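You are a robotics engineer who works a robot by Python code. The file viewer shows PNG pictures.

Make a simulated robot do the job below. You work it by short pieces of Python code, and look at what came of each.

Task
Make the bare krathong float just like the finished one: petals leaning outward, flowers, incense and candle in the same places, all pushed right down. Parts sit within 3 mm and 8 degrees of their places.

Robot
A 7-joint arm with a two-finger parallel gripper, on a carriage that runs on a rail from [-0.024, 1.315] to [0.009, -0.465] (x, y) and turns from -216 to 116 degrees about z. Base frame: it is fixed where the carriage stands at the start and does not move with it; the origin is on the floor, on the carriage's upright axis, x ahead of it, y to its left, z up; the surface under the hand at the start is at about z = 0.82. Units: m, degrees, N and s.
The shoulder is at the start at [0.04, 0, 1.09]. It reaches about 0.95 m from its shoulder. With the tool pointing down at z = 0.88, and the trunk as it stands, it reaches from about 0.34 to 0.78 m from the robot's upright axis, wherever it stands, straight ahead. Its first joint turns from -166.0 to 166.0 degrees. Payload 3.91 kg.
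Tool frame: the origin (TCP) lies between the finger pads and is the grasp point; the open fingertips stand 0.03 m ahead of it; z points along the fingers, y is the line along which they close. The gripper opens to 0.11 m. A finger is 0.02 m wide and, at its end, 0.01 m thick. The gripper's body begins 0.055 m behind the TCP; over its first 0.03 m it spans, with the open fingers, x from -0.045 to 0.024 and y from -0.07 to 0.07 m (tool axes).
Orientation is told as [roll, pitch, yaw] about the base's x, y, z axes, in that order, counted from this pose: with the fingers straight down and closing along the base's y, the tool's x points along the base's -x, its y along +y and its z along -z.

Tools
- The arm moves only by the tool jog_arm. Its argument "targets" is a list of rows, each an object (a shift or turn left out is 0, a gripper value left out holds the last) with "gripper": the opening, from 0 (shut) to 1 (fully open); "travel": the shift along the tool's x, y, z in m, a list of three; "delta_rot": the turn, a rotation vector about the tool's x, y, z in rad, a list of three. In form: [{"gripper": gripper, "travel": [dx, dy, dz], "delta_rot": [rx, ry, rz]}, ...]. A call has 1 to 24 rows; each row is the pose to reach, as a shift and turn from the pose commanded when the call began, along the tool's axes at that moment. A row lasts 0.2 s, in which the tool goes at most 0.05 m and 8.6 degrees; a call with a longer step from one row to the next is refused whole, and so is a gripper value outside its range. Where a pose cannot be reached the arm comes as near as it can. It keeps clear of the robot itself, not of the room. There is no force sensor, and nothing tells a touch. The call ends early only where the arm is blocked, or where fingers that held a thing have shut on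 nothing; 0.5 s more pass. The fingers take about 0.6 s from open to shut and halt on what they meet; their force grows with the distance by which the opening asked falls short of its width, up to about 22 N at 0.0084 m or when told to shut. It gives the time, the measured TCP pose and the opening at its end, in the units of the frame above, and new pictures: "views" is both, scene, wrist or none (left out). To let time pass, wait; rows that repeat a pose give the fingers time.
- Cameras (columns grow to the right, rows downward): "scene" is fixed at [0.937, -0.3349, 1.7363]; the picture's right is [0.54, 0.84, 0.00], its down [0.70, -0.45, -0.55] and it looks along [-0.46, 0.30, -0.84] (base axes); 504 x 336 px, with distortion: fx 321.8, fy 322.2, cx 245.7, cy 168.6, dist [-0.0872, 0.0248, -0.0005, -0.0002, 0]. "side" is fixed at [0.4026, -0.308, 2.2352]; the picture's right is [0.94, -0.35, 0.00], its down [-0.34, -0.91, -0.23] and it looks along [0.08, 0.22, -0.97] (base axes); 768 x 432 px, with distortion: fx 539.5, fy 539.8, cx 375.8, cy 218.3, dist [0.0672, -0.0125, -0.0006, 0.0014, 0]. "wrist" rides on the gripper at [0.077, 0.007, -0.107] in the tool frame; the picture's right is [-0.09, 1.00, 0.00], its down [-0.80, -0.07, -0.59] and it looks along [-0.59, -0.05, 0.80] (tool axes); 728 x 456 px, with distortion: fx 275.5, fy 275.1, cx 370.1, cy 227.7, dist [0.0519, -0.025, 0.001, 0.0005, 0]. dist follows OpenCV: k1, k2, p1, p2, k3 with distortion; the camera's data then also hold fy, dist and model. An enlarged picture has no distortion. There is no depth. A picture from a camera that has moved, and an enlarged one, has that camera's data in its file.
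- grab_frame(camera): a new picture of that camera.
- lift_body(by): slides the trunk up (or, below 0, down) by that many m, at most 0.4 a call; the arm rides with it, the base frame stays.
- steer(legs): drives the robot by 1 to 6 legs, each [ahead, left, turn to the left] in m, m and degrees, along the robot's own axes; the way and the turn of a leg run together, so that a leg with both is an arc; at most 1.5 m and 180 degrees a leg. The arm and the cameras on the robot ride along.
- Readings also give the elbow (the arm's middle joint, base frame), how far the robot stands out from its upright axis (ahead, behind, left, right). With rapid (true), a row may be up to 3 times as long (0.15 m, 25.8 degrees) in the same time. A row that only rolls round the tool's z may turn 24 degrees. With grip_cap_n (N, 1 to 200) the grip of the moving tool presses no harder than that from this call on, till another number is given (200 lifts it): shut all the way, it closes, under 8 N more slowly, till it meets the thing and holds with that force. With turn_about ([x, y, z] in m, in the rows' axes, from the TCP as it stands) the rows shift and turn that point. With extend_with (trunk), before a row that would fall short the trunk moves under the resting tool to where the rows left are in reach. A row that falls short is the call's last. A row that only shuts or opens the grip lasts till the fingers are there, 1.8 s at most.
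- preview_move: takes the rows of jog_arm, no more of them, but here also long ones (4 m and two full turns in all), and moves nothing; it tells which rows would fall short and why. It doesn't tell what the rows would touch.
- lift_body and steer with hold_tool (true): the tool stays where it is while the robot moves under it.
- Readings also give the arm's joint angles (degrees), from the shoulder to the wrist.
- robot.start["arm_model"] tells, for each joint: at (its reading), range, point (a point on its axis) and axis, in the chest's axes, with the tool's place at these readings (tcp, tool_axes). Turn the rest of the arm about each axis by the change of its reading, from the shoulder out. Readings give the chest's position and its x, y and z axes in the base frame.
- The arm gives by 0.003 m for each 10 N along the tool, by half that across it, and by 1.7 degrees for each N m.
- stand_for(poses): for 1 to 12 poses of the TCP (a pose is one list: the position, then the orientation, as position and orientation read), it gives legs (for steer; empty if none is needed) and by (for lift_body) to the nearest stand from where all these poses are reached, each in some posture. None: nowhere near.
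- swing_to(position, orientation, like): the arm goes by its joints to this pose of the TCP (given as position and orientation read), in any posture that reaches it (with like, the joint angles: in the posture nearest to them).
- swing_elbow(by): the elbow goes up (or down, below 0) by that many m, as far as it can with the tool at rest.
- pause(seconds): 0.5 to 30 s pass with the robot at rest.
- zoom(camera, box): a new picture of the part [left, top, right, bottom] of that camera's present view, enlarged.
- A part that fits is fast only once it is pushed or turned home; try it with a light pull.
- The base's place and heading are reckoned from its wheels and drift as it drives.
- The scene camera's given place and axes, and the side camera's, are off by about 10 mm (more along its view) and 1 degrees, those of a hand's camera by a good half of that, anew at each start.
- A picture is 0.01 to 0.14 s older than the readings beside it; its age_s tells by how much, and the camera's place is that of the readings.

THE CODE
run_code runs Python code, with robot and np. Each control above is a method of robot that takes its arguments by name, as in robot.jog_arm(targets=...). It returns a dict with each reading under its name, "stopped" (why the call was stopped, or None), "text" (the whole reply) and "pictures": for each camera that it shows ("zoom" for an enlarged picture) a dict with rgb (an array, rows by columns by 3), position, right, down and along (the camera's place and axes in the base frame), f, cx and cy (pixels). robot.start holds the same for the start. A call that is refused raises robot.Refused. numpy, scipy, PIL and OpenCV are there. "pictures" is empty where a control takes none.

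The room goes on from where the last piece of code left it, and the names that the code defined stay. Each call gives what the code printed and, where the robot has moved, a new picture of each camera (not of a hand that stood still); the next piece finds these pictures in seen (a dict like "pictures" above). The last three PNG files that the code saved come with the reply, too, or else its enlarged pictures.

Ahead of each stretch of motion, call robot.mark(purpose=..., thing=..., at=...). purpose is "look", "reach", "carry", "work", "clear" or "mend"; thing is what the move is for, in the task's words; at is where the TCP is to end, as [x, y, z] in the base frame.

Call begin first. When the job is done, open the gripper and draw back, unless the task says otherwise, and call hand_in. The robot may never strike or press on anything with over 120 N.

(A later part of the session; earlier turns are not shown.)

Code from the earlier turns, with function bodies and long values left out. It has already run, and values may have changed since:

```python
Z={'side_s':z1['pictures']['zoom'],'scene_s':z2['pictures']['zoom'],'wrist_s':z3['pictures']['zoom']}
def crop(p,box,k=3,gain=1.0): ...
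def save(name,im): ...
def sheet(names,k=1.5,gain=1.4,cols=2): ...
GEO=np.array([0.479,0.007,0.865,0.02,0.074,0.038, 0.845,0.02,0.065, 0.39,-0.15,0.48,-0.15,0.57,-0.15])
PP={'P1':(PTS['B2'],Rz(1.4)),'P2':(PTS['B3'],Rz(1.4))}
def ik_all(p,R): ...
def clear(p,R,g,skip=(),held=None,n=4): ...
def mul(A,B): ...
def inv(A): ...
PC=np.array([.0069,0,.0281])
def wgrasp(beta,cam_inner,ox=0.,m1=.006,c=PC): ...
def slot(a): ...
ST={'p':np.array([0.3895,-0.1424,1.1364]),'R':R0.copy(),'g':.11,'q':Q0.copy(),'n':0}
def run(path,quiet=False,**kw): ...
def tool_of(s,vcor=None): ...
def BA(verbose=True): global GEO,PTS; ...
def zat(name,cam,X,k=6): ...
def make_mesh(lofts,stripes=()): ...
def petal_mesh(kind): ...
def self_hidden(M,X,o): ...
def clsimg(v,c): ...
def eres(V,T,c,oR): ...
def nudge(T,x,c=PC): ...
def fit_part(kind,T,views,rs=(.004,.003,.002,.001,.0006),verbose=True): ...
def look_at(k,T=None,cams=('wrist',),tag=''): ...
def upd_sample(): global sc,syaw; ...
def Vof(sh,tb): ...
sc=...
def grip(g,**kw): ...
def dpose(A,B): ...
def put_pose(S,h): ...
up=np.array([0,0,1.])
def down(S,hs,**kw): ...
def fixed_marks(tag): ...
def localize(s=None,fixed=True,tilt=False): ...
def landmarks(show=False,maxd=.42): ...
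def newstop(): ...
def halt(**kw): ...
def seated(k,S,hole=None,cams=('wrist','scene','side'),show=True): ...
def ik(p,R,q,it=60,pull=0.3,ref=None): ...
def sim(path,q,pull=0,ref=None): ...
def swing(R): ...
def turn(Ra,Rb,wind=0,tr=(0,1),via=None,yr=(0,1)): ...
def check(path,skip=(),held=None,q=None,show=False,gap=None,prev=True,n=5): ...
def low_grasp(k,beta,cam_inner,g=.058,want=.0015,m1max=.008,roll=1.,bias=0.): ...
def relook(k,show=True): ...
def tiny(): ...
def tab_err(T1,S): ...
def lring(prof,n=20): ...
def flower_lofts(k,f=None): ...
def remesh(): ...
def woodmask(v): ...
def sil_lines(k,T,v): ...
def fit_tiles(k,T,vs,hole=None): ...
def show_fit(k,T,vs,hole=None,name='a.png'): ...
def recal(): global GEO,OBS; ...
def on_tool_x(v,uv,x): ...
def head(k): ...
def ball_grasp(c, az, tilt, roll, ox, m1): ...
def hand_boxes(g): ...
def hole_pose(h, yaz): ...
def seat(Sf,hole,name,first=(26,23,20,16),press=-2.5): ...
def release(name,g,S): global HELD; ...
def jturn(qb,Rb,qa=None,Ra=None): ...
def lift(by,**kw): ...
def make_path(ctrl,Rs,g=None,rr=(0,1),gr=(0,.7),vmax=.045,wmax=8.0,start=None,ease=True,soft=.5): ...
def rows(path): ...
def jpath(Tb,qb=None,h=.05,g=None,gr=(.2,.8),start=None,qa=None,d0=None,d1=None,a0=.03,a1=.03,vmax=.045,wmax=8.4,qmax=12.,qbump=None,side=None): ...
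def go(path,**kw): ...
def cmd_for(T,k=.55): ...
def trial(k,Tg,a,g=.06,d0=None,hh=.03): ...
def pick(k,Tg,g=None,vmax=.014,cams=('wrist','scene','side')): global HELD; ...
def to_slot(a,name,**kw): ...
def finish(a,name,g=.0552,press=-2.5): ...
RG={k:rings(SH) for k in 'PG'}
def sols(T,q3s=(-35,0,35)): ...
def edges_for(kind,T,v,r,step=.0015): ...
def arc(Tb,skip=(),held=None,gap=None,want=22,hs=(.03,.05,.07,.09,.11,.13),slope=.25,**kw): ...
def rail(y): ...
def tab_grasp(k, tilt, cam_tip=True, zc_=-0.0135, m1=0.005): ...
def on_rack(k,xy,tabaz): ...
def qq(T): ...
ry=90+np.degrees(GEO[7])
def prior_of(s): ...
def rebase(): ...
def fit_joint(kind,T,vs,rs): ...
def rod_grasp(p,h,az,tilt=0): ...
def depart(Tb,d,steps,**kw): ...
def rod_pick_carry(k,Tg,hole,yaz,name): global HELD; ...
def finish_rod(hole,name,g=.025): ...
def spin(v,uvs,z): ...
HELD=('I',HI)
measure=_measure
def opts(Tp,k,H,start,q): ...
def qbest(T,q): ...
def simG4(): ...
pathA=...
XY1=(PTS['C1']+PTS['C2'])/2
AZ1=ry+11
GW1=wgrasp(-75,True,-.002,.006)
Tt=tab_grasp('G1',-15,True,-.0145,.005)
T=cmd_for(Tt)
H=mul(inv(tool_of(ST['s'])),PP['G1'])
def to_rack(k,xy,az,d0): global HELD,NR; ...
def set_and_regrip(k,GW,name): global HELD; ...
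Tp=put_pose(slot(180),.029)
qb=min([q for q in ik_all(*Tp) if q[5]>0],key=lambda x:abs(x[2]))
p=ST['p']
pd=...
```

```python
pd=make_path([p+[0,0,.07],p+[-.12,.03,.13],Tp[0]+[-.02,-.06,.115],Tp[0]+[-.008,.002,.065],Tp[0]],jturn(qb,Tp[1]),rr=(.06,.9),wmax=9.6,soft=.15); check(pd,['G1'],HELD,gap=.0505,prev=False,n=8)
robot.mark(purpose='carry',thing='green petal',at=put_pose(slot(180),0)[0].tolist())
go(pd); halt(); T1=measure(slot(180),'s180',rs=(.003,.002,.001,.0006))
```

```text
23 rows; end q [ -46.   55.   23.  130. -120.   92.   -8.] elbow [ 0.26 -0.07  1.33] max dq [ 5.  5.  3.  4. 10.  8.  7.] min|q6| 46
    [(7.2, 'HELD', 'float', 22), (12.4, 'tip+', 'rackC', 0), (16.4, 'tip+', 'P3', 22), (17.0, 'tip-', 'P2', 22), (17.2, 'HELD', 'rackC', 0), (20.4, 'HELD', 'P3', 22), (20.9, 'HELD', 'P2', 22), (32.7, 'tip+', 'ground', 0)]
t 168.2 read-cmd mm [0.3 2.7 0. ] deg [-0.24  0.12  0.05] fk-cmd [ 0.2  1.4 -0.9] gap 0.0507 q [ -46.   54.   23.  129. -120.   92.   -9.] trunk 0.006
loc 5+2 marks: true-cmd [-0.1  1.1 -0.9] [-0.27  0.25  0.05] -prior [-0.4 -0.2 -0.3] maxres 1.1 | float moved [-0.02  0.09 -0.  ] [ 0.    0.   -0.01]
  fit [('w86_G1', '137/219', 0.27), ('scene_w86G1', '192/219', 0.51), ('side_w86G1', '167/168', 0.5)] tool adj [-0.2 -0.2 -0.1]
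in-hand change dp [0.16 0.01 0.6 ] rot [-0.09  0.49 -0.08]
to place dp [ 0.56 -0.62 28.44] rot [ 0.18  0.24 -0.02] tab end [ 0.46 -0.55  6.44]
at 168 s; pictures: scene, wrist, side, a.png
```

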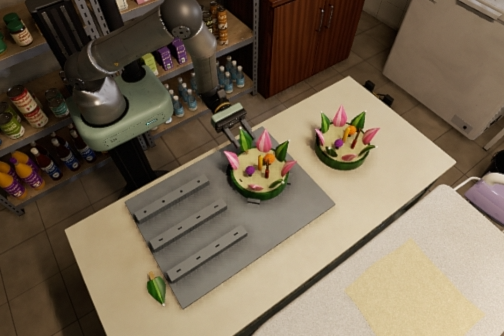

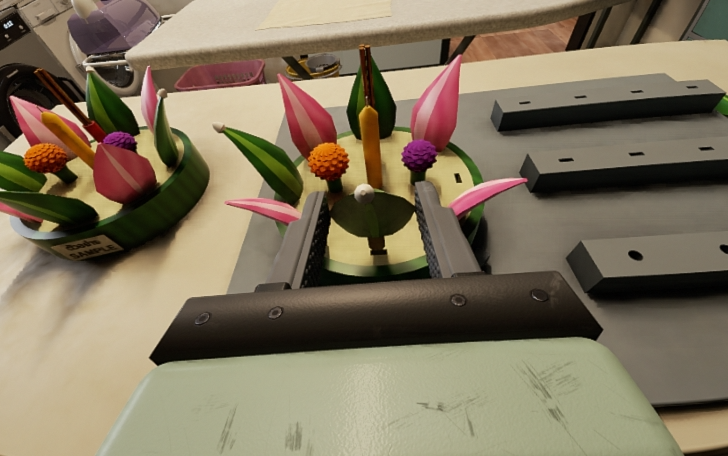

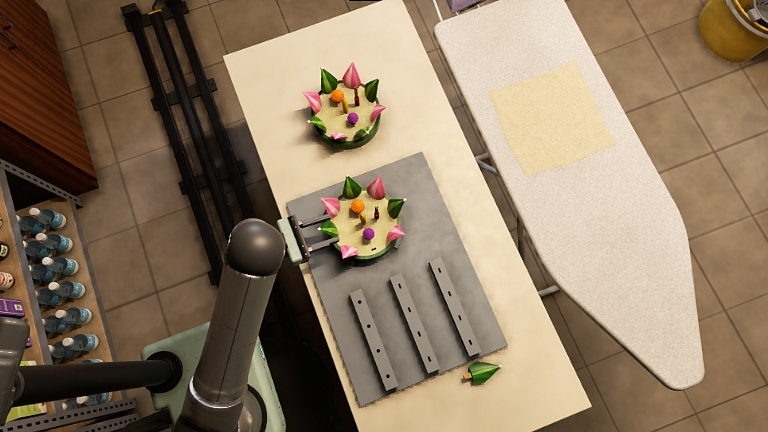

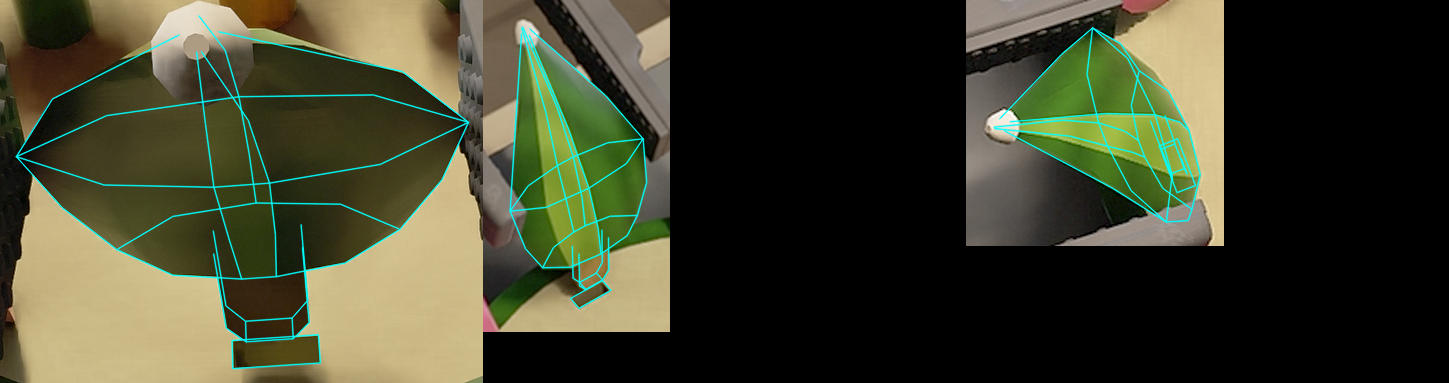

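```python
if seat(lambda:slot(180),'s180','green petal',first=(26,23,20,16),press=-2.2): release('green petal',.057,slot(180))
save_=dict(PP); GW4=wgrasp(-57,False,.002,.006); XY4=(PTS['C3']+PTS['C4'])/2
Tt=tab_grasp('G4',-20,False,-.0145,.005); pre=(Tt[0]+up*.022,Tt[1]); print(clear(*Tt,.024))
pathA=depart(pre,[-.5,0,1],(.005,.018,.04,.066),g=.026,a0=.02,a1=.04,hs=(.02,.04,.06,.08),slope=.4,gr=(.4,.9)); q=ST['qend']
try:
    N=on_rack('G4',XY4,ry); H=('G4',mul(inv(Tt),PP['G4'])); Ts=mul(N,inv(H[1])); q=ik(*Tt,q,9,0)[0]
    pb=make_path([Tt[0]+[0,0,.06],(Tt[0]+Ts[0])/2+up*.05,Ts[0]+up*.025,Ts[0]+up*.005],turn(Tt[1],Ts[1]),rr=(.25,.9),start=(*Tt,.012),vmax=.025); q=check(pb,['G4'],H,q,prev=False)
    PP['G4']=N; Tg=mul(N,GW4); print('regrasp',clear(*Tg,.06),clear(*Tg,.0505,['G4']))
    pc=make_path([Ts[0]+[0,.002,.02],Tg[0]+up*.02,Tg[0]],turn(Ts[1],Tg[1]),start=(*Ts,.062)); q=check(pc,q=q,prev=False)
    Tp=mul((slot(270)[0]+up*.029,slot(270)[1]),GW4); print(clear(*mul(slot(270),GW4),.0505,['G4']))
    pd=arc(Tp,['G4'],('G4',inv(GW4)),.0505,start=(*Tg,.05),qa=q,a1=.04)
finally: PP.update(save_)
```

```text
t 169.3 read-cmd mm [-0.9  0.6 -1.9] deg [-0.35 -0.12  0.01] fk-cmd [-0.5  0.2 -2.7] gap 0.0507 q [ -46.   57.   22.  128. -121.   93.   -8.] trunk 0.006
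loc 6+2 marks: true-cmd [-0.6  0.  -2.4] [-0.37 -0.09 -0.02] -prior [-0.2 -0.5  0.4] maxres 1.2 | float moved [-0.01 -0.04 -0.  ] [ 0.  0. -0.]
  fit [('w87_G1', '134/209', 0.32), ('scene_w87G1', '191/206', 0.51), ('side_w87G1', '159/169', 0.46)] tool adj [-0.2 -0.1 -0. ]
in-hand change dp [-0.09  0.    0.17] rot [-0.02  0.37 -0.  ]
to place dp [ 0.08  0.42 14.64] rot [ 0.21  0.61 -0.04] tab end [-0.15  0.5  -7.36]
t 170.5 read-cmd mm [-1.   0.8  1.4] deg [-0.16 -0.59  0.05] fk-cmd [-0.2  0.7  0.2] gap 0.0507 q [ -47.   59.   22.  127. -121.   93.   -6.] trunk 0.006
loc 4+2 marks: true-cmd [-0.7  0.1  0.7] [-0.23 -0.6  -0.08] -prior [-0.2 -0.6  0.4] maxres 1.5 | float moved [ 0.03 -0.03 -0.  ] [0.   0.   0.01]
  fit [('w88_G1', '96/200', 0.4), ('scene_w88G1', '181/198', 0.48), ('side_w88G1', '142/168', 0.48)] tool adj [-0.1 -0.3 -0. ]
in-hand change dp [ 0.03 -0.03 -0.03] rot [-0.09  0.01 -0.03]
to place dp [-0.19 -0.09 -0.07] rot [-0.06  0.56 -0.11] tab end [ -0.4   -0.12 -22.07]
t 171.3 read-cmd mm [-0.5  0.3 -0.8] deg [-0.33  0.01 -0.13] fk-cmd [-0.4  0.  -2.9] gap 0.0564 q [ -46.   59.   22.  127. -121.   92.   -7.] trunk 0.006
loc 4+2 marks: true-cmd [-0.3 -0.4 -2.1] [-0.35  0.1  -0.14] -prior [-0.  -0.4  0.2] maxres 1.0 | float moved [-0.04 -0.01 -0.  ] [ 0.    0.   -0.02]
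  fit [('w89_G1', '54/216', 2.48), ('scene_w89G1', '197/211', 0.36), ('side_w89G1', '151/186', 0.46)]
G1 sits dp [-0.11 -0.16  0.03] rot [ 0.01  0.68 -0.13]
[(3.8, 'tip-', 'G4'), (11.4, 'tip+', 'ground'), (14.0, 'tip-', 'ground'), (15.8, 'fing+', 'rackC')]
arc h 0.02 None
26 rows; end q [ 20.  60.  18.  76. -22.  67.  10.] elbow [ 0.38 -0.43  1.3 ] max dq [3. 2. 1. 3. 5. 2. 2.] min|q6| 67
    [(14.2, 'tip+', 'G4', 25), (22.8, 'tip+', 'rackC', 25), (32.8, 'tip+', 'P3', 2), (33.3, 'tip+', 'ground', 25)]
arc h 0.02 None
21 rows; end q [ 20.  60.  18.  76. -22.  67.  10.] elbow [ 0.38 -0.43  1.3 ] max dq [4. 2. 1. 4. 6. 3. 2.] min|q6| 67
    [(14.2, 'tip+', 'G4', 20), (22.8, 'tip+', 'rackC', 20), (33.3, 'tip+', 'ground', 20), (34.7, 'tip+', 'P3', 2)]
arc h 0.02 None
21 rows; end q [ 20.  60.  18.  76. -22.  67.  10.] elbow [ 0.38 -0.43  1.3 ] max dq [4. 2. 1. 4. 6. 3. 2.] min|q6| 67
    [(14.2, 'tip+', 'G4', 20), (22.8, 'tip+', 'rackC', 20), (33.3, 'tip+', 'ground', 20), (34.3, 'tip+', 'P3', 2)]
25 rows; end q [ 20.  60.  18.  76. -22.  67.  10.] elbow [ 0.38 -0.43  1.3 ] max dq [4. 4. 2. 4. 6. 3. 2.] min|q6| 67
    [(2.3, 'tip+', 'P3', 0), (2.5, 'tip+', 'G1', 0), (2.6, 'tip-', 'P2', 0), (14.2, 'tip+', 'G4', 24), (22.8, 'tip+', 'rackC', 24)]
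16 rows; end q [13. 54. 14. 85. 11. 50. 76.] elbow [ 0.37 -0.38  1.33] max dq [1. 2. 1. 1. 3. 2. 6.] min|q6| 50
    [(5.0, 'HELD', 'rackC', 15), (8.5, 'HELD', 'ground', 0), (16.9, 'tip+', 'rackC', 15), (20.4, 'tip+', 'ground', 0), (50.3, 'tip+', 'rackB', 1)]
regrasp [(4.0, 'tip-', 'G4'), (13.0, 'tip+', 'rackC'), (15.5, 'tip+', 'ground'), (20.8, 'tip-', 'ground')] [(8.4, 'tip+', 'rackC'), (15.9, 'tip+', 'ground'), (20.4, 'tip-', 'ground'), (28.4, 'fing+', 'ground')]
8 rows; end q [36. 77. 30. 68. 27. 72. 54.] elbow [ 0.36 -0.53  1.19] max dq [5. 5. 3. 4. 3. 5. 5.] min|q6| 50
    [(4.3, 'tip+', 'G4', 5), (14.0, 'tip+', 'rackC', 5), (15.4, 'tip+', 'ground', 7), (53.4, 'tip-', 'rackB', 4)]
[(4.6, 'tip-', 'P4'), (5.7, 'tip+', 'P3'), (18.1, 'tip-', 'float'), (18.4, 'cam', 'rackB')]
arc h 0.03 None
27 rows; end q [ 44.  77.  68. 118. -27.  19. -71.] elbow [ 0.34 -0.55  1.21] max dq [1. 2. 2. 3. 4. 3. 6.] min|q6| 19
    [(7.2, 'HELD', 'float', 26), (9.6, 'tip+', 'rackC', 0), (14.4, 'HELD', 'rackC', 0), (15.5, 'tip-', 'P4', 26)]
at 171 s; pictures: scene, wrist, side, a.png
```

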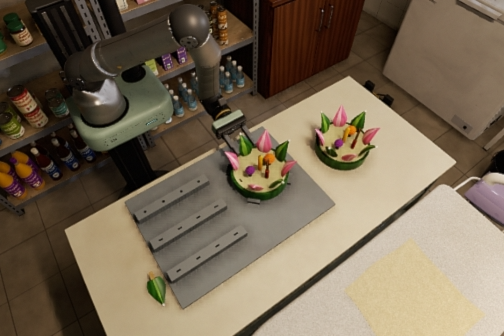

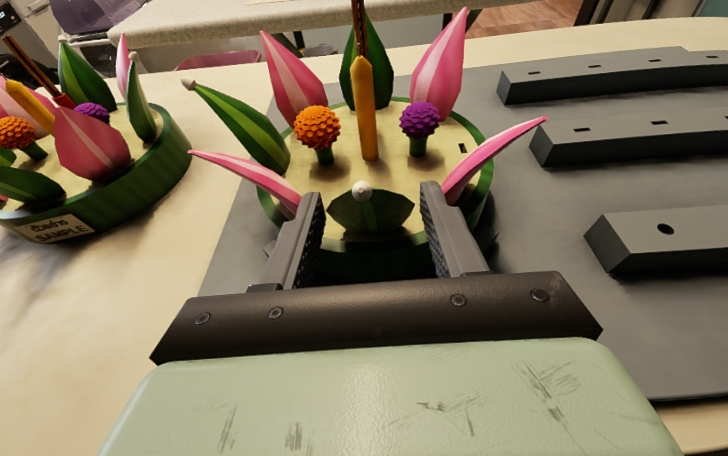

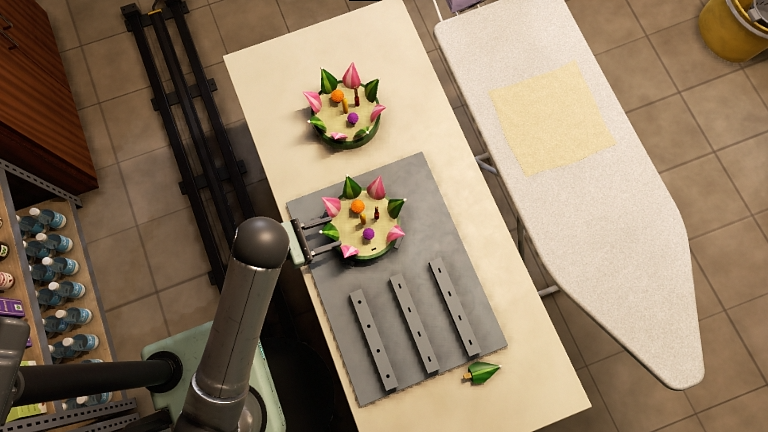

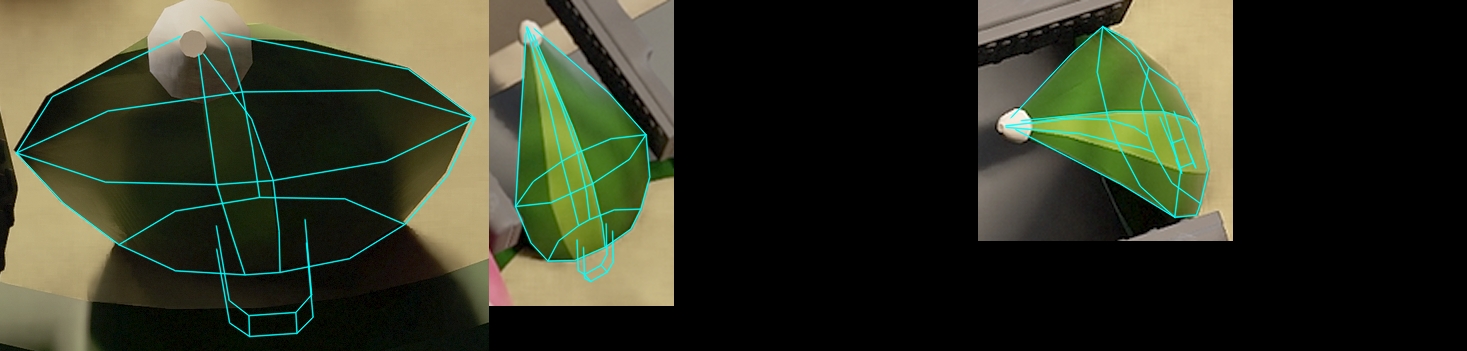

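```python
pathA=pathA[:4]+pathA[5:]; check(pathA,prev=False)
robot.mark(purpose='reach',thing='last green petal, by its tab',at=Tt[0].tolist())
go(pathA); halt(); relook('G4'); Tt=tab_grasp('G4',-20,False,-.0145,.005); print(clear(*Tt,.024))
T=cmd_for(Tt); run(make_path([T[0]],[T[1]],g=.022,vmax=.009)); halt(); H=mul(inv(tool_of(ST['s'])),PP['G4']); tb=(H[0]+np.outer([-.004,-.011,-.018],H[1][:,2]))*1000; print('tab in tool',tb)
if -13<tb[0,0]<-8 and tb[1,2]<28: to_rack('G4',XY4,ry,np.array([0,0,.06]))
```

```text
24 rows; end q [ 20.  60.  18.  76. -22.  67.  10.] elbow [ 0.38 -0.43  1.3 ] max dq [4. 4. 2. 4. 6. 3. 2.] min|q6| 67
    [(2.3, 'tip+', 'P3', 0), (2.5, 'tip+', 'G1', 0), (2.6, 'tip-', 'P2', 0), (14.2, 'tip+', 'G4', 23), (22.8, 'tip+', 'rackC', 23)]
t 176.4 read-cmd mm [ 0.6  0.2 -0.7] deg [-0.25  0.13  0.26] fk-cmd [ 0.3 -0.2 -0.7] gap 0.0265 q [ 20.  60.  17.  76. -22.  67.  10.] trunk 0.006
loc 3+2 marks: true-cmd [ 0.5 -0.1 -0.8] [-0.26  0.09  0.14] -prior [ 0.1 -0.   0.3] maxres 0.6 | float moved [-0. -0. -0.] [ 0.  0. -0.]
  fit [('scene_w42G4', '235/245', 0.5), ('side_w42G4', '234/249', 0.5), ('w58_G4', '246/248', 0.51), ('w90_G4', '131/140', 0.32)]
G4 moved dp [ 0.07 -0.04 -0.08] rot [-0.02 -0.09  0.03]
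[(3.8, 'tip+', 'G4'), (11.5, 'tip+', 'ground'), (14.1, 'tip-', 'ground'), (15.8, 'fing+', 'rackC')]
t 177.7 read-cmd mm [ 0.5  1.7 -0.1] deg [-0.41  0.18  0.36] fk-cmd [ 0.7  2.1 -1. ] gap 0.0234 q [ 20.  62.  17.  76. -22.  66.  11.] trunk 0.006
loc 3+2 marks: true-cmd [ 0.5  2.  -0.7] [-0.42  0.13  0.25] -prior [-0.1  0.1  0.3] maxres 0.7 | float moved [-0. -0. -0.] [ 0.  0. -0.]
tab in tool [[-10.2217  -1.9448  26.6673]
 [ -3.3382  -1.9438  25.3955]
 [  3.5453  -1.9427  24.1237]]
t 178.3 read-cmd mm [ 0.5  1.7 -0.1] deg [-0.41  0.18  0.36] fk-cmd [ 0.7  2.1 -1. ] gap 0.0111 q [ 20.  62.  17.  76. -22.  66.  11.] trunk 0.006
loc 3+2 marks: true-cmd [ 0.5  1.9 -0.9] [-0.43  0.13  0.25] -prior [-0.1  0.   0.2] maxres 0.5 | float moved [-0. -0. -0.] [0. 0. 0.]
  fit [('w92_G4', '54/56', 0.4), ('scene_w92G4', '102/102', 0.48)] tool adj [ 0.1 -0.  -0. ]
in-hand change dp [-0.58 -1.62  1.04] rot [0.36 1.69 0.99]
17 rows; end q [14. 55. 14. 83. 12. 52. 75.] elbow [ 0.37 -0.39  1.33] max dq [1. 2. 1. 1. 3. 2. 6.] min|q6| 52
    [(5.0, 'HELD', 'rackC', 16), (8.4, 'HELD', 'ground', 0), (17.4, 'tip+', 'rackC', 16), (20.3, 'tip+', 'ground', 0), (49.9, 'tip+', 'rackB', 1)]
t 182.2 read-cmd mm [ 0.6  1.5 -1.4] deg [-0.11 -0.07  0.15] fk-cmd [ 0.2  1.3 -0.8] gap 0.0111 q [14. 55. 15. 83. 11. 52. 75.] trunk 0.006
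loc 8+2 marks: true-cmd [ 0.4 -0.3 -1.1] [-0.05 -0.11  0.1 ] -prior [-0.  -1.4 -0.1] maxres 3.6 | float moved [ 0.01  0.   -0.  ] [0. 0. 0.]
  fit [('w93_G4', '54/54', 0.42), ('scene_w93G4', '13/19', 0.46)] tool adj [ 0. -0. -0.]
in-hand change dp [ 0.18  0.2  -0.24] rot [-0.49 -0.64 -1.7 ]
to rest dp [ 3.73  0.07 -1.92] rot [-0.35 -0.58 -1.65] low 0.0034788887057429774
at 182 s; pictures: scene, wrist, side, a.png
```

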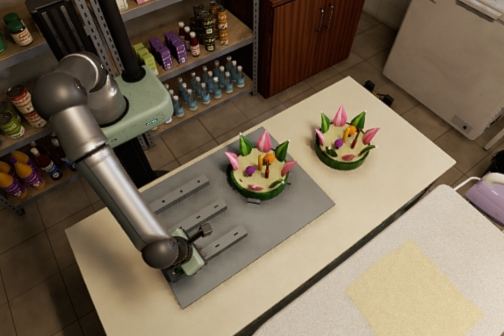

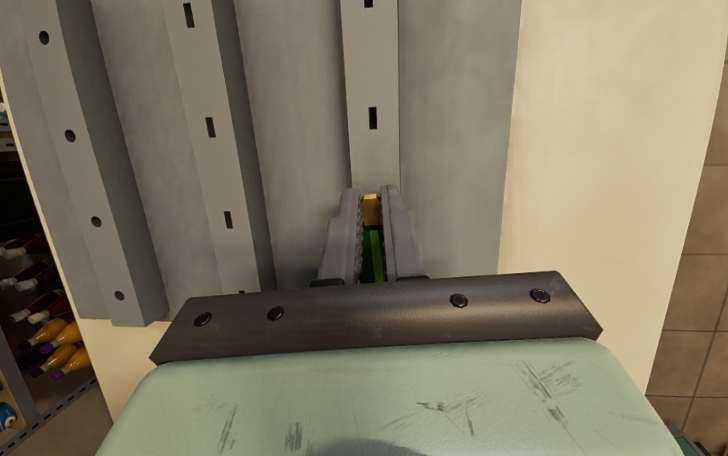

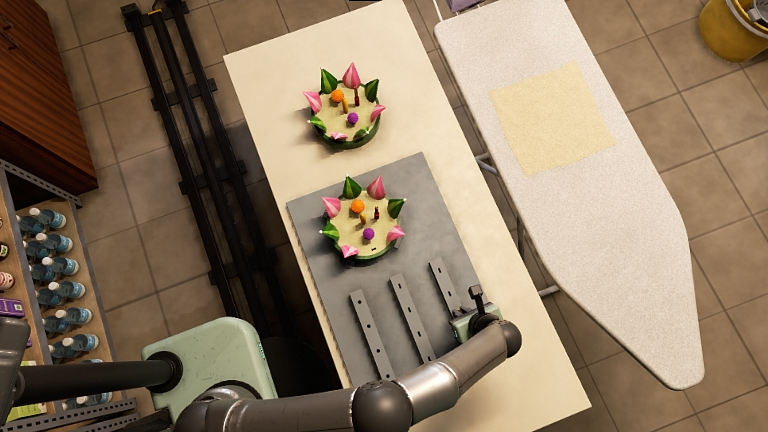

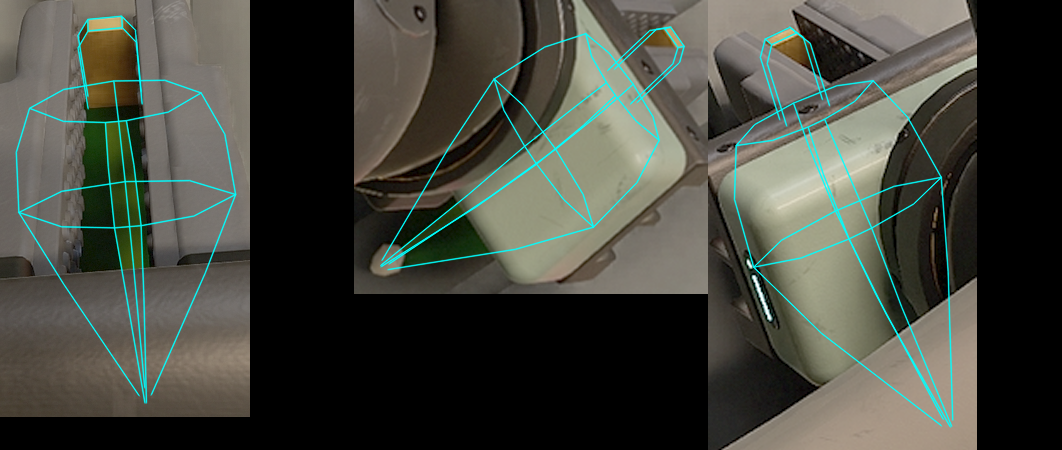

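```python
set_and_regrip('G4',GW4,'last green petal on the rack, by its edges')
Tp=put_pose(slot(270),.029); p=ST['p']; print(clear(*put_pose(slot(270),0),.0505,['G4'],n=5))
qb,e=ik(*Tp,[12,47,24,117,74,41,-154.],30,0); print(qb.round(0),e)
for bump in (None,[0,0,0,0,10,10,0]):
    pd=arc(Tp,['G4'],HELD,.0505,a1=.04,qb=qb,qbump=bump,wmax=9.6)
```

```text
t 182.7 read-cmd mm [ 0.8 -0.3  0.8] deg [-0.11  0.02  0.19] fk-cmd [-0.3  0.5 -0.2] gap 0.0111 q [14. 55. 15. 83. 11. 52. 75.] trunk 0.006
t 183.5 read-cmd mm [-0.8  1.4  1.2] deg [-0.41  0.2   0.16] fk-cmd [-0.3  1.2 -0. ] gap 0.0631 q [14. 55. 14. 83. 11. 52. 76.] trunk 0.006
loc 8+2 marks: true-cmd [0.2 0.8 0.2] [-0.44  0.21  0.13] -prior [ 0.1 -0.5  0. ] maxres 1.4 | float moved [ 0.  0. -0.] [0. 0. 0.]
  fit [('w94_G4', '169/177', 0.42), ('scene_w94G4', '28/32', 1.0), ('side_w94G4', '25/33', 0.55)]
G4 sits dp [-1.15 -0.25 -0.1 ] rot [0.26 0.58 1.72]
[(4.0, 'tip-', 'G4'), (13.3, 'tip+', 'rackC'), (15.3, 'tip+', 'ground'), (20.5, 'tip-', 'ground')]
10 rows; end q [37. 77. 31. 68. 27. 72. 54.] elbow [ 0.36 -0.53  1.19] max dq [4. 3. 3. 3. 2. 3. 4.] min|q6| 52
    [(5.0, 'tip+', 'G4', 6), (14.7, 'tip+', 'rackC', 6), (15.2, 'tip+', 'ground', 9), (52.6, 'tip-', 'rackB', 5)]
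t 186.0 read-cmd mm [ 0.8 -0.3 -0.5] deg [-0.31 -0.    0.21] fk-cmd [ 0.2 -1.1 -0.2] gap 0.0631 q [36. 77. 30. 68. 27. 72. 53.] trunk 0.006
loc 9+2 marks: true-cmd [ 0.4 -1.4 -0.4] [-0.28 -0.01  0.17] -prior [ 0.  -0.5 -0.1] maxres 1.2 | float moved [-0.01 -0.   -0.  ] [ 0.  0. -0.]
  fit [('w95_G4', '242/248', 0.47), ('scene_w95G4', '240/249', 1.0), ('side_w95G4', '241/243', 0.5)]
G4 sits dp [0.17 0.02 0.  ] rot [ 0.15 -0.28  0.44]
vertex mid [ 0.003  -0.0002  0.025 ]
t 186.9 read-cmd mm [ 0.8 -0.3 -0.6] deg [-0.31 -0.    0.21] fk-cmd [ 0.2 -1.1 -0.2] gap 0.0506 q [36. 77. 30. 68. 27. 72. 53.] trunk 0.006
loc 9+2 marks: true-cmd [ 0.3 -1.2 -0.6] [-0.29 -0.02  0.17] -prior [-0.1 -0.3 -0.3] maxres 0.8 | float moved [-0. -0. -0.] [ 0.  0. -0.]
  fit [('w96_G4', '223/230', 0.49), ('scene_w96G4', '218/226', 0.53), ('side_w96G4', '217/221', 0.48)] tool adj [ 0.1  0.  -0.2]
in-hand change dp [0.52 0.18 0.01] rot [-0.2   0.03 -0.37]
vertices in tool [  3.4 -26.2  24.6   3.3  25.8  24.5] axis [-0.8422 -0.003  -0.5392]
[(4.9, 'tip-', 'P4'), (5.5, 'tip+', 'P3'), (18.7, 'cam', 'rackB'), (19.4, 'tip+', 'float'), (28.3, 'tip-', 'V')]
[  13.   47.   24.  118.   75.   41. -155.] 2.592626176198956e-16
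arc h 0.03 None
24 rows; end q [ 44.  77.  67. 118. -24.  18. -74.] elbow [ 0.34 -0.55  1.21] max dq [1. 2. 3. 3. 4. 3. 7.] min|q6| 18
    [(7.2, 'HELD', 'float', 23), (10.2, 'tip+', 'rackC', 0), (15.5, 'HELD', 'rackC', 0), (16.6, 'tip-', 'P4', 23)]
arc h 0.03 None
25 rows; end q [ 44.  76.  66. 118. -20.  18. -78.] elbow [ 0.34 -0.55  1.22] max dq [1. 2. 4. 3. 5. 3. 7.] min|q6| 18
    [(7.2, 'HELD', 'float', 24), (9.9, 'tip+', 'rackC', 0), (15.2, 'HELD', 'rackC', 0), (16.6, 'tip-', 'P4', 24)]
at 187 s; pictures: scene, wrist, side, a.png
```

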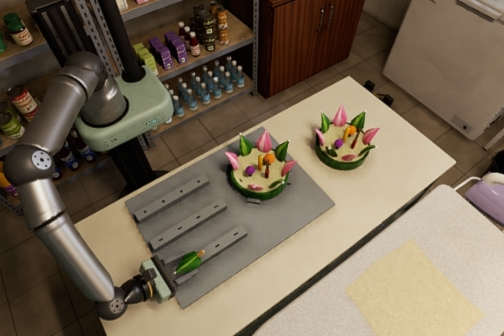

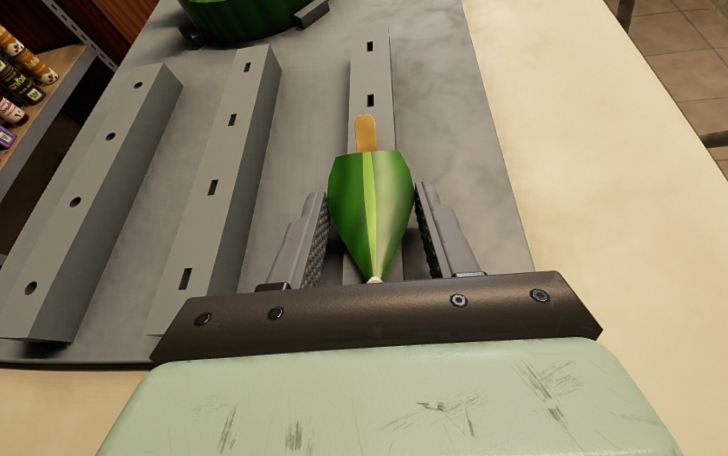

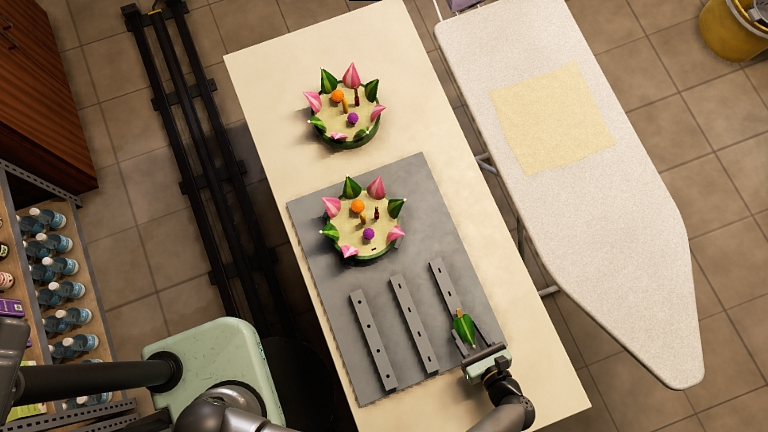

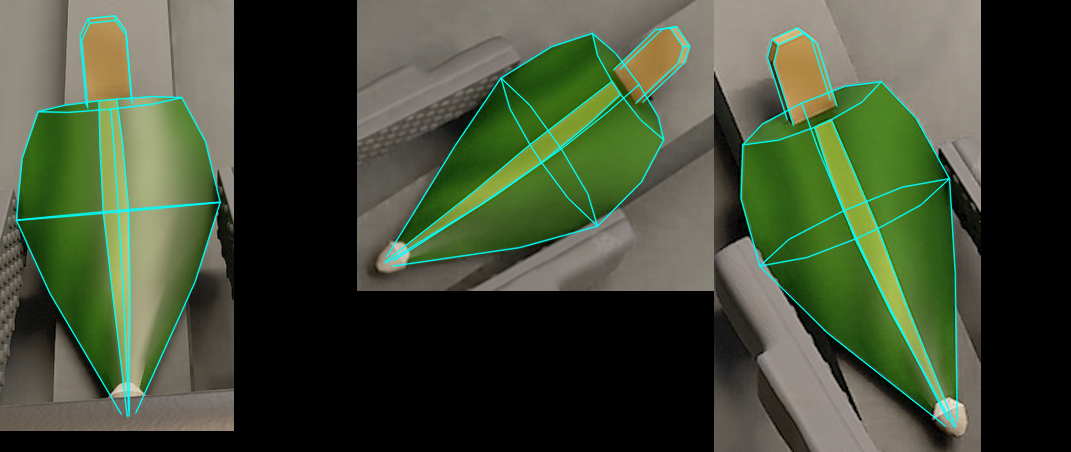

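```python
T1=to_slot(270,'last green petal',a1=.04,qb=qb,wmax=9.8,hs=(.045,.06))
```

```text
arc h 0.045 None
24 rows; end q [ 44.  77.  67. 118. -24.  18. -74.] elbow [ 0.34 -0.55  1.21] max dq [1. 2. 3. 3. 4. 3. 7.] min|q6| 18
    [(7.2, 'HELD', 'float', 23), (10.1, 'tip+', 'rackC', 0), (15.3, 'HELD', 'rackC', 0), (16.5, 'tip-', 'P4', 23)]
t 192.1 read-cmd mm [-0.5 -0.9 -2.8] deg [-0.37  0.17  0.31] fk-cmd [-1.  -0.2 -2.6] gap 0.0506 q [ 44.  77.  67. 118. -26.  19. -73.] trunk 0.006
loc 0+0 marks: true-cmd [-0.8 -0.8 -2.8] [-0.31  0.2   0.26] -prior [0. 0. 0.] maxres 0.0 | float moved [0. 0. 0.] [0. 0. 0.]
  fit [('w97_G4', '225/229', 0.48), ('scene_w97G4', '96/131', 0.54), ('side_w97G4', '121/143', 0.25)] tool adj [-0.6 -1.1 -0. ]
in-hand change dp [-0.39 -0.04 -0.11] rot [-0.14  0.19 -0.18]
to place dp [ 1.67 -1.75 25.89] rot [-0.35 -0.12  0.08] tab end [ 1.72 -1.88  3.89]
at 192 s; pictures: scene, wrist, side, a.png
```

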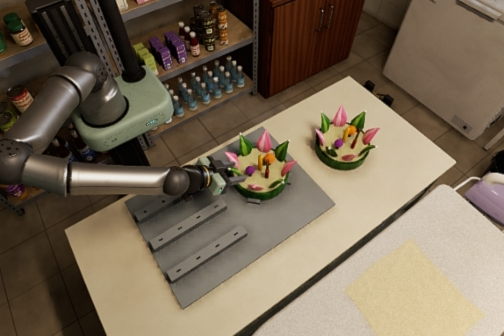

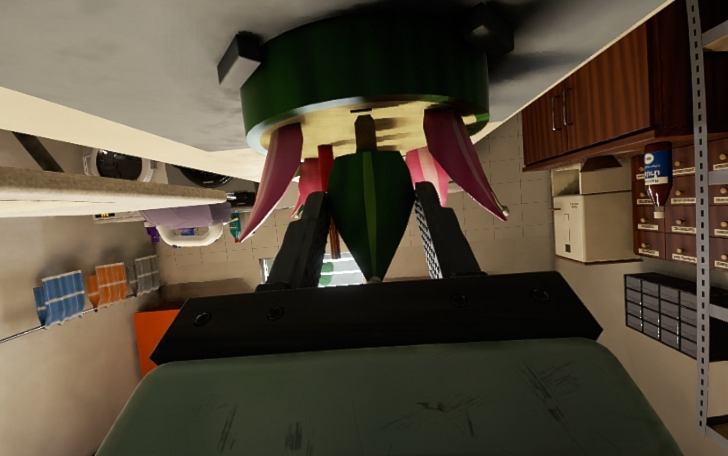

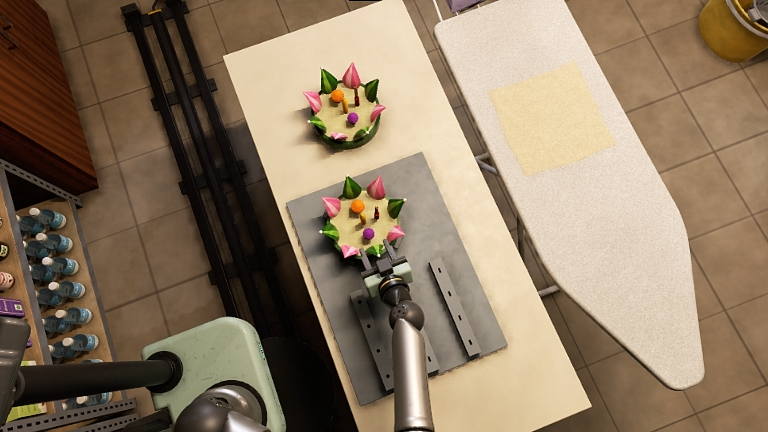

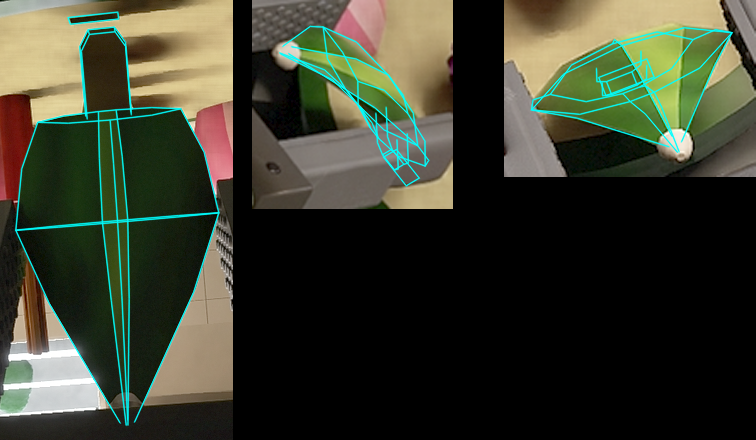

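```python
finish(270,'last green petal',g=.057,press=-2.2)
```

```text
t 193.0 read-cmd mm [ 0.  -0.2 -2.2] deg [-0.36  0.48  0.26] fk-cmd [ 0.3  0.1 -1.8] gap 0.0506 q [ 44.  78.  67. 117. -26.  19. -73.] trunk 0.006
loc 0+0 marks: true-cmd [ 0.2 -0.2 -1.8] [-0.27  0.49  0.18] -prior [0. 0. 0.] maxres 0.0 | float moved [0. 0. 0.] [0. 0. 0.]
  fit [('w98_G4', '214/229', 0.47), ('scene_w98G4', '104/132', 0.94), ('side_w98G4', '123/142', 0.45)] tool adj [-0.8 -1.1  0.2]
in-hand change dp [-0.01 -0.    0.03] rot [0.02 0.03 0.08]
to place dp [-0.06  0.1  23.91] rot [-0.36 -0.07  0.12] tab end [-0.03 -0.04  1.91]
t 194.0 read-cmd mm [-0.2  1.8 -1.2] deg [-0.09 -0.09  0.41] fk-cmd [-0.2  0.3 -1.2] gap 0.0506 q [ 44.  78.  66. 117. -27.  18. -74.] trunk 0.006
loc 0+0 marks: true-cmd [ 0.2  0.5 -1.4] [-0.07 -0.09  0.26] -prior [0. 0. 0.] maxres 0.0 | float moved [0. 0. 0.] [0. 0. 0.]
  fit [('w99_G4', '203/218', 0.47), ('scene_w99G4', '97/135', 0.54), ('side_w99G4', '118/142', 0.08)] tool adj [-0.8 -1.8  0.2]
in-hand change dp [ 0.42 -0.   -0.12] rot [-0.02 -1.   -0.01]
to place dp [ 0.47  0.24 14.52] rot [ 0.34 -0.92  0.15] tab end [ 0.82  0.38 -7.48]
t 195.1 read-cmd mm [0.3 0.  1.5] deg [ 0.12 -0.05  0.35] fk-cmd [ 0.6 -0.3  1.3] gap 0.0506 q [ 44.  81.  66. 116. -27.  18. -75.] trunk 0.006
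loc 0+0 marks: true-cmd [ 0.8 -0.4  1.3] [ 0.13 -0.04  0.2 ] -prior [0. 0. 0.] maxres 0.0 | float moved [0. 0. 0.] [0. 0. 0.]
  fit [('w100_G4', '156/201', 0.46), ('scene_w100G4', '114/133', 0.56), ('side_w100G4', '124/142', 0.47)] tool adj [-1.4 -1.2  0.3]
in-hand change dp [ 0.41  0.03 -0.12] rot [ 0.07 -0.85  0.07]
to place dp [ 0.33  0.16 -0.06] rot [ 0.06 -0.68  0.13] tab end [  0.59   0.19 -22.06]
t 195.8 read-cmd mm [-0.2 -2.1 -1.5] deg [-0.19  0.31  0.45] fk-cmd [ 0.5 -0.4 -0.9] gap 0.0567 q [ 44.  81.  65. 116. -27.  18. -75.] trunk 0.006
loc 0+0 marks: true-cmd [ 0.4 -0.8 -1.2] [-0.19  0.24  0.25] -prior [0. 0. 0.] maxres 0.0 | float moved [0. 0. 0.] [0. 0. 0.]
  fit [('w101_G4', '169/216', 0.75), ('scene_w101G4', '112/138', 1.17), ('side_w101G4', '69/150', 2.25)]
G4 sits dp [0.16 1.17 0.28] rot [0.8  0.33 1.26]
at 196 s; pictures: scene, wrist, side, a.png
```

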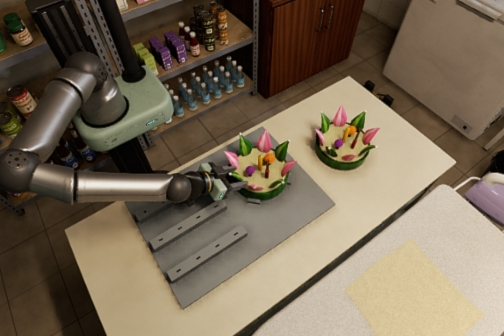

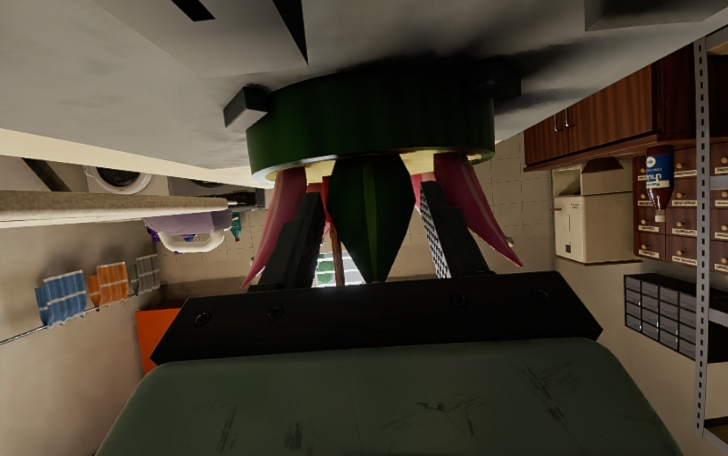

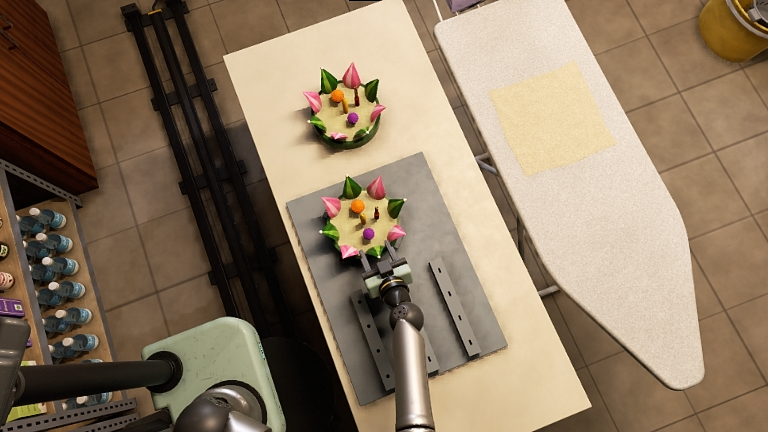

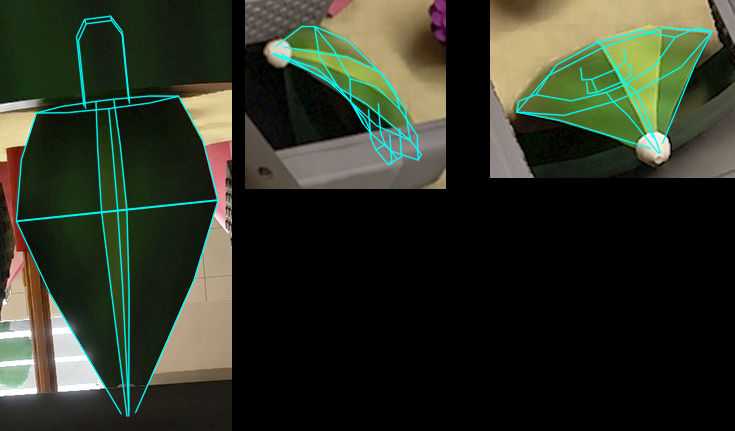

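```python
PP['G4']=slot(270); p=ST['p']; d=-ST['R'][:,2]; e=p+d*.12+up*.09
path=make_path([p+d*.06,p+d*.11+up*.03,e],[ST['R']],g=.11,gr=(.45,1),vmax=.025); check(path,prev=False)
robot.mark(purpose='clear',thing='finished krathong',at=e.tolist()); go(path); halt()
AS={'G3':0,'P1':45,'G2':90,'P2':135,'G1':180,'P3':225,'G4':270,'P4':315}
for k,a in AS.items(): seated(k,slot(a),cams=('scene','side'),show=False)
zat('side_end','side',GEO[:3]+up*.04,4.5); zat('scene_end','scene',GEO[:3]+up*.04,4.5); zat('side_endS','side',sc+up*.04,4.5); zat('scene_endS','scene',sc+up*.04,4.5); zat(ST['s']+'_end','wrist',GEO[:3]+up*.03,2.2)
save('a.png',sheet(['side_end','side_endS','scene_end','scene_endS'],1,1.3)); save('b.png',crop(Z[ST['s']+'_end'],[0,0,999,999],1.5,1.5)[::-1,::-1].copy())
```

```text
10 rows; end q [ 63.  70.  83. 119. -19.  37. -73.] elbow [ 0.25 -0.62  1.26] max dq [3. 2. 3. 1. 1. 3. 1.] min|q6| 18
    [(2.6, 'tip+', 'G4', 0), (4.7, 'tip-', 'P4', 0), (6.3, 'tip+', 'P3', 0), (20.7, 'cam', 'rackB', 0), (23.6, 'tip+', 'float', 0)]
t 198.4 read-cmd mm [-1.8  2.8 -1.4] deg [-0.29  0.1  -0.09] fk-cmd [-1.8  2.4 -1.1] gap 0.1101 q [ 62.  70.  83. 120. -19.  37. -72.] trunk 0.006
loc 0+0 marks: true-cmd [-1.8  2.2 -1.1] [-0.22  0.08 -0.16] -prior [0. 0. 0.] maxres 0.0 | float moved [0. 0. 0.] [0. 0. 0.]
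  fit [('scene_w102G3', '59/142', 0.48), ('side_w102G3', '112/213', 0.45)]
G3 sits dp [0.26 0.22 0.57] rot [0.2  1.81 0.33]
  fit [('scene_w102P1', '143/204', 0.5), ('side_w102P1', '205/252', 0.06)]
P1 sits dp [0.15 0.1  0.45] rot [-0.1   1.86  2.28]
  fit [('scene_w102G2', '165/212', 0.49), ('side_w102G2', '143/220', 0.46)]
G2 sits dp [ 0.59 -0.67 -0.08] rot [-0.26  1.47 -0.61]
  fit [('scene_w102P2', '247/252', 0.48), ('side_w102P2', '226/238', 0.48)]
P2 sits dp [-0.14 -0.36  0.32] rot [ 0.03  1.26 -3.61]
  fit [('scene_w102G1', '207/220', 0.42), ('side_w102G1', '156/197', 0.47)]
G1 sits dp [-0.   -0.16 -0.43] rot [-0.15  0.18 -0.17]
  fit [('scene_w102P3', '246/253', 0.49), ('side_w102P3', '178/192', 0.48)]
P3 sits dp [ 0.49 -0.03  0.95] rot [ 0.44  3.29 -0.24]
  fit [('scene_w102G4', '120/174', 0.5), ('side_w102G4', '117/150', 0.43)]
G4 sits dp [ 0.36 -0.03  0.47] rot [-0.13  0.25 -0.04]
  fit [('scene_w102P4', '105/191', 0.52), ('side_w102P4', '186/212', 0.47)]
P4 sits dp [0.57 0.11 0.48] rot [0.07 2.95 0.27]
at 198 s; pictures: scene, wrist, side, a.png, b.png
```

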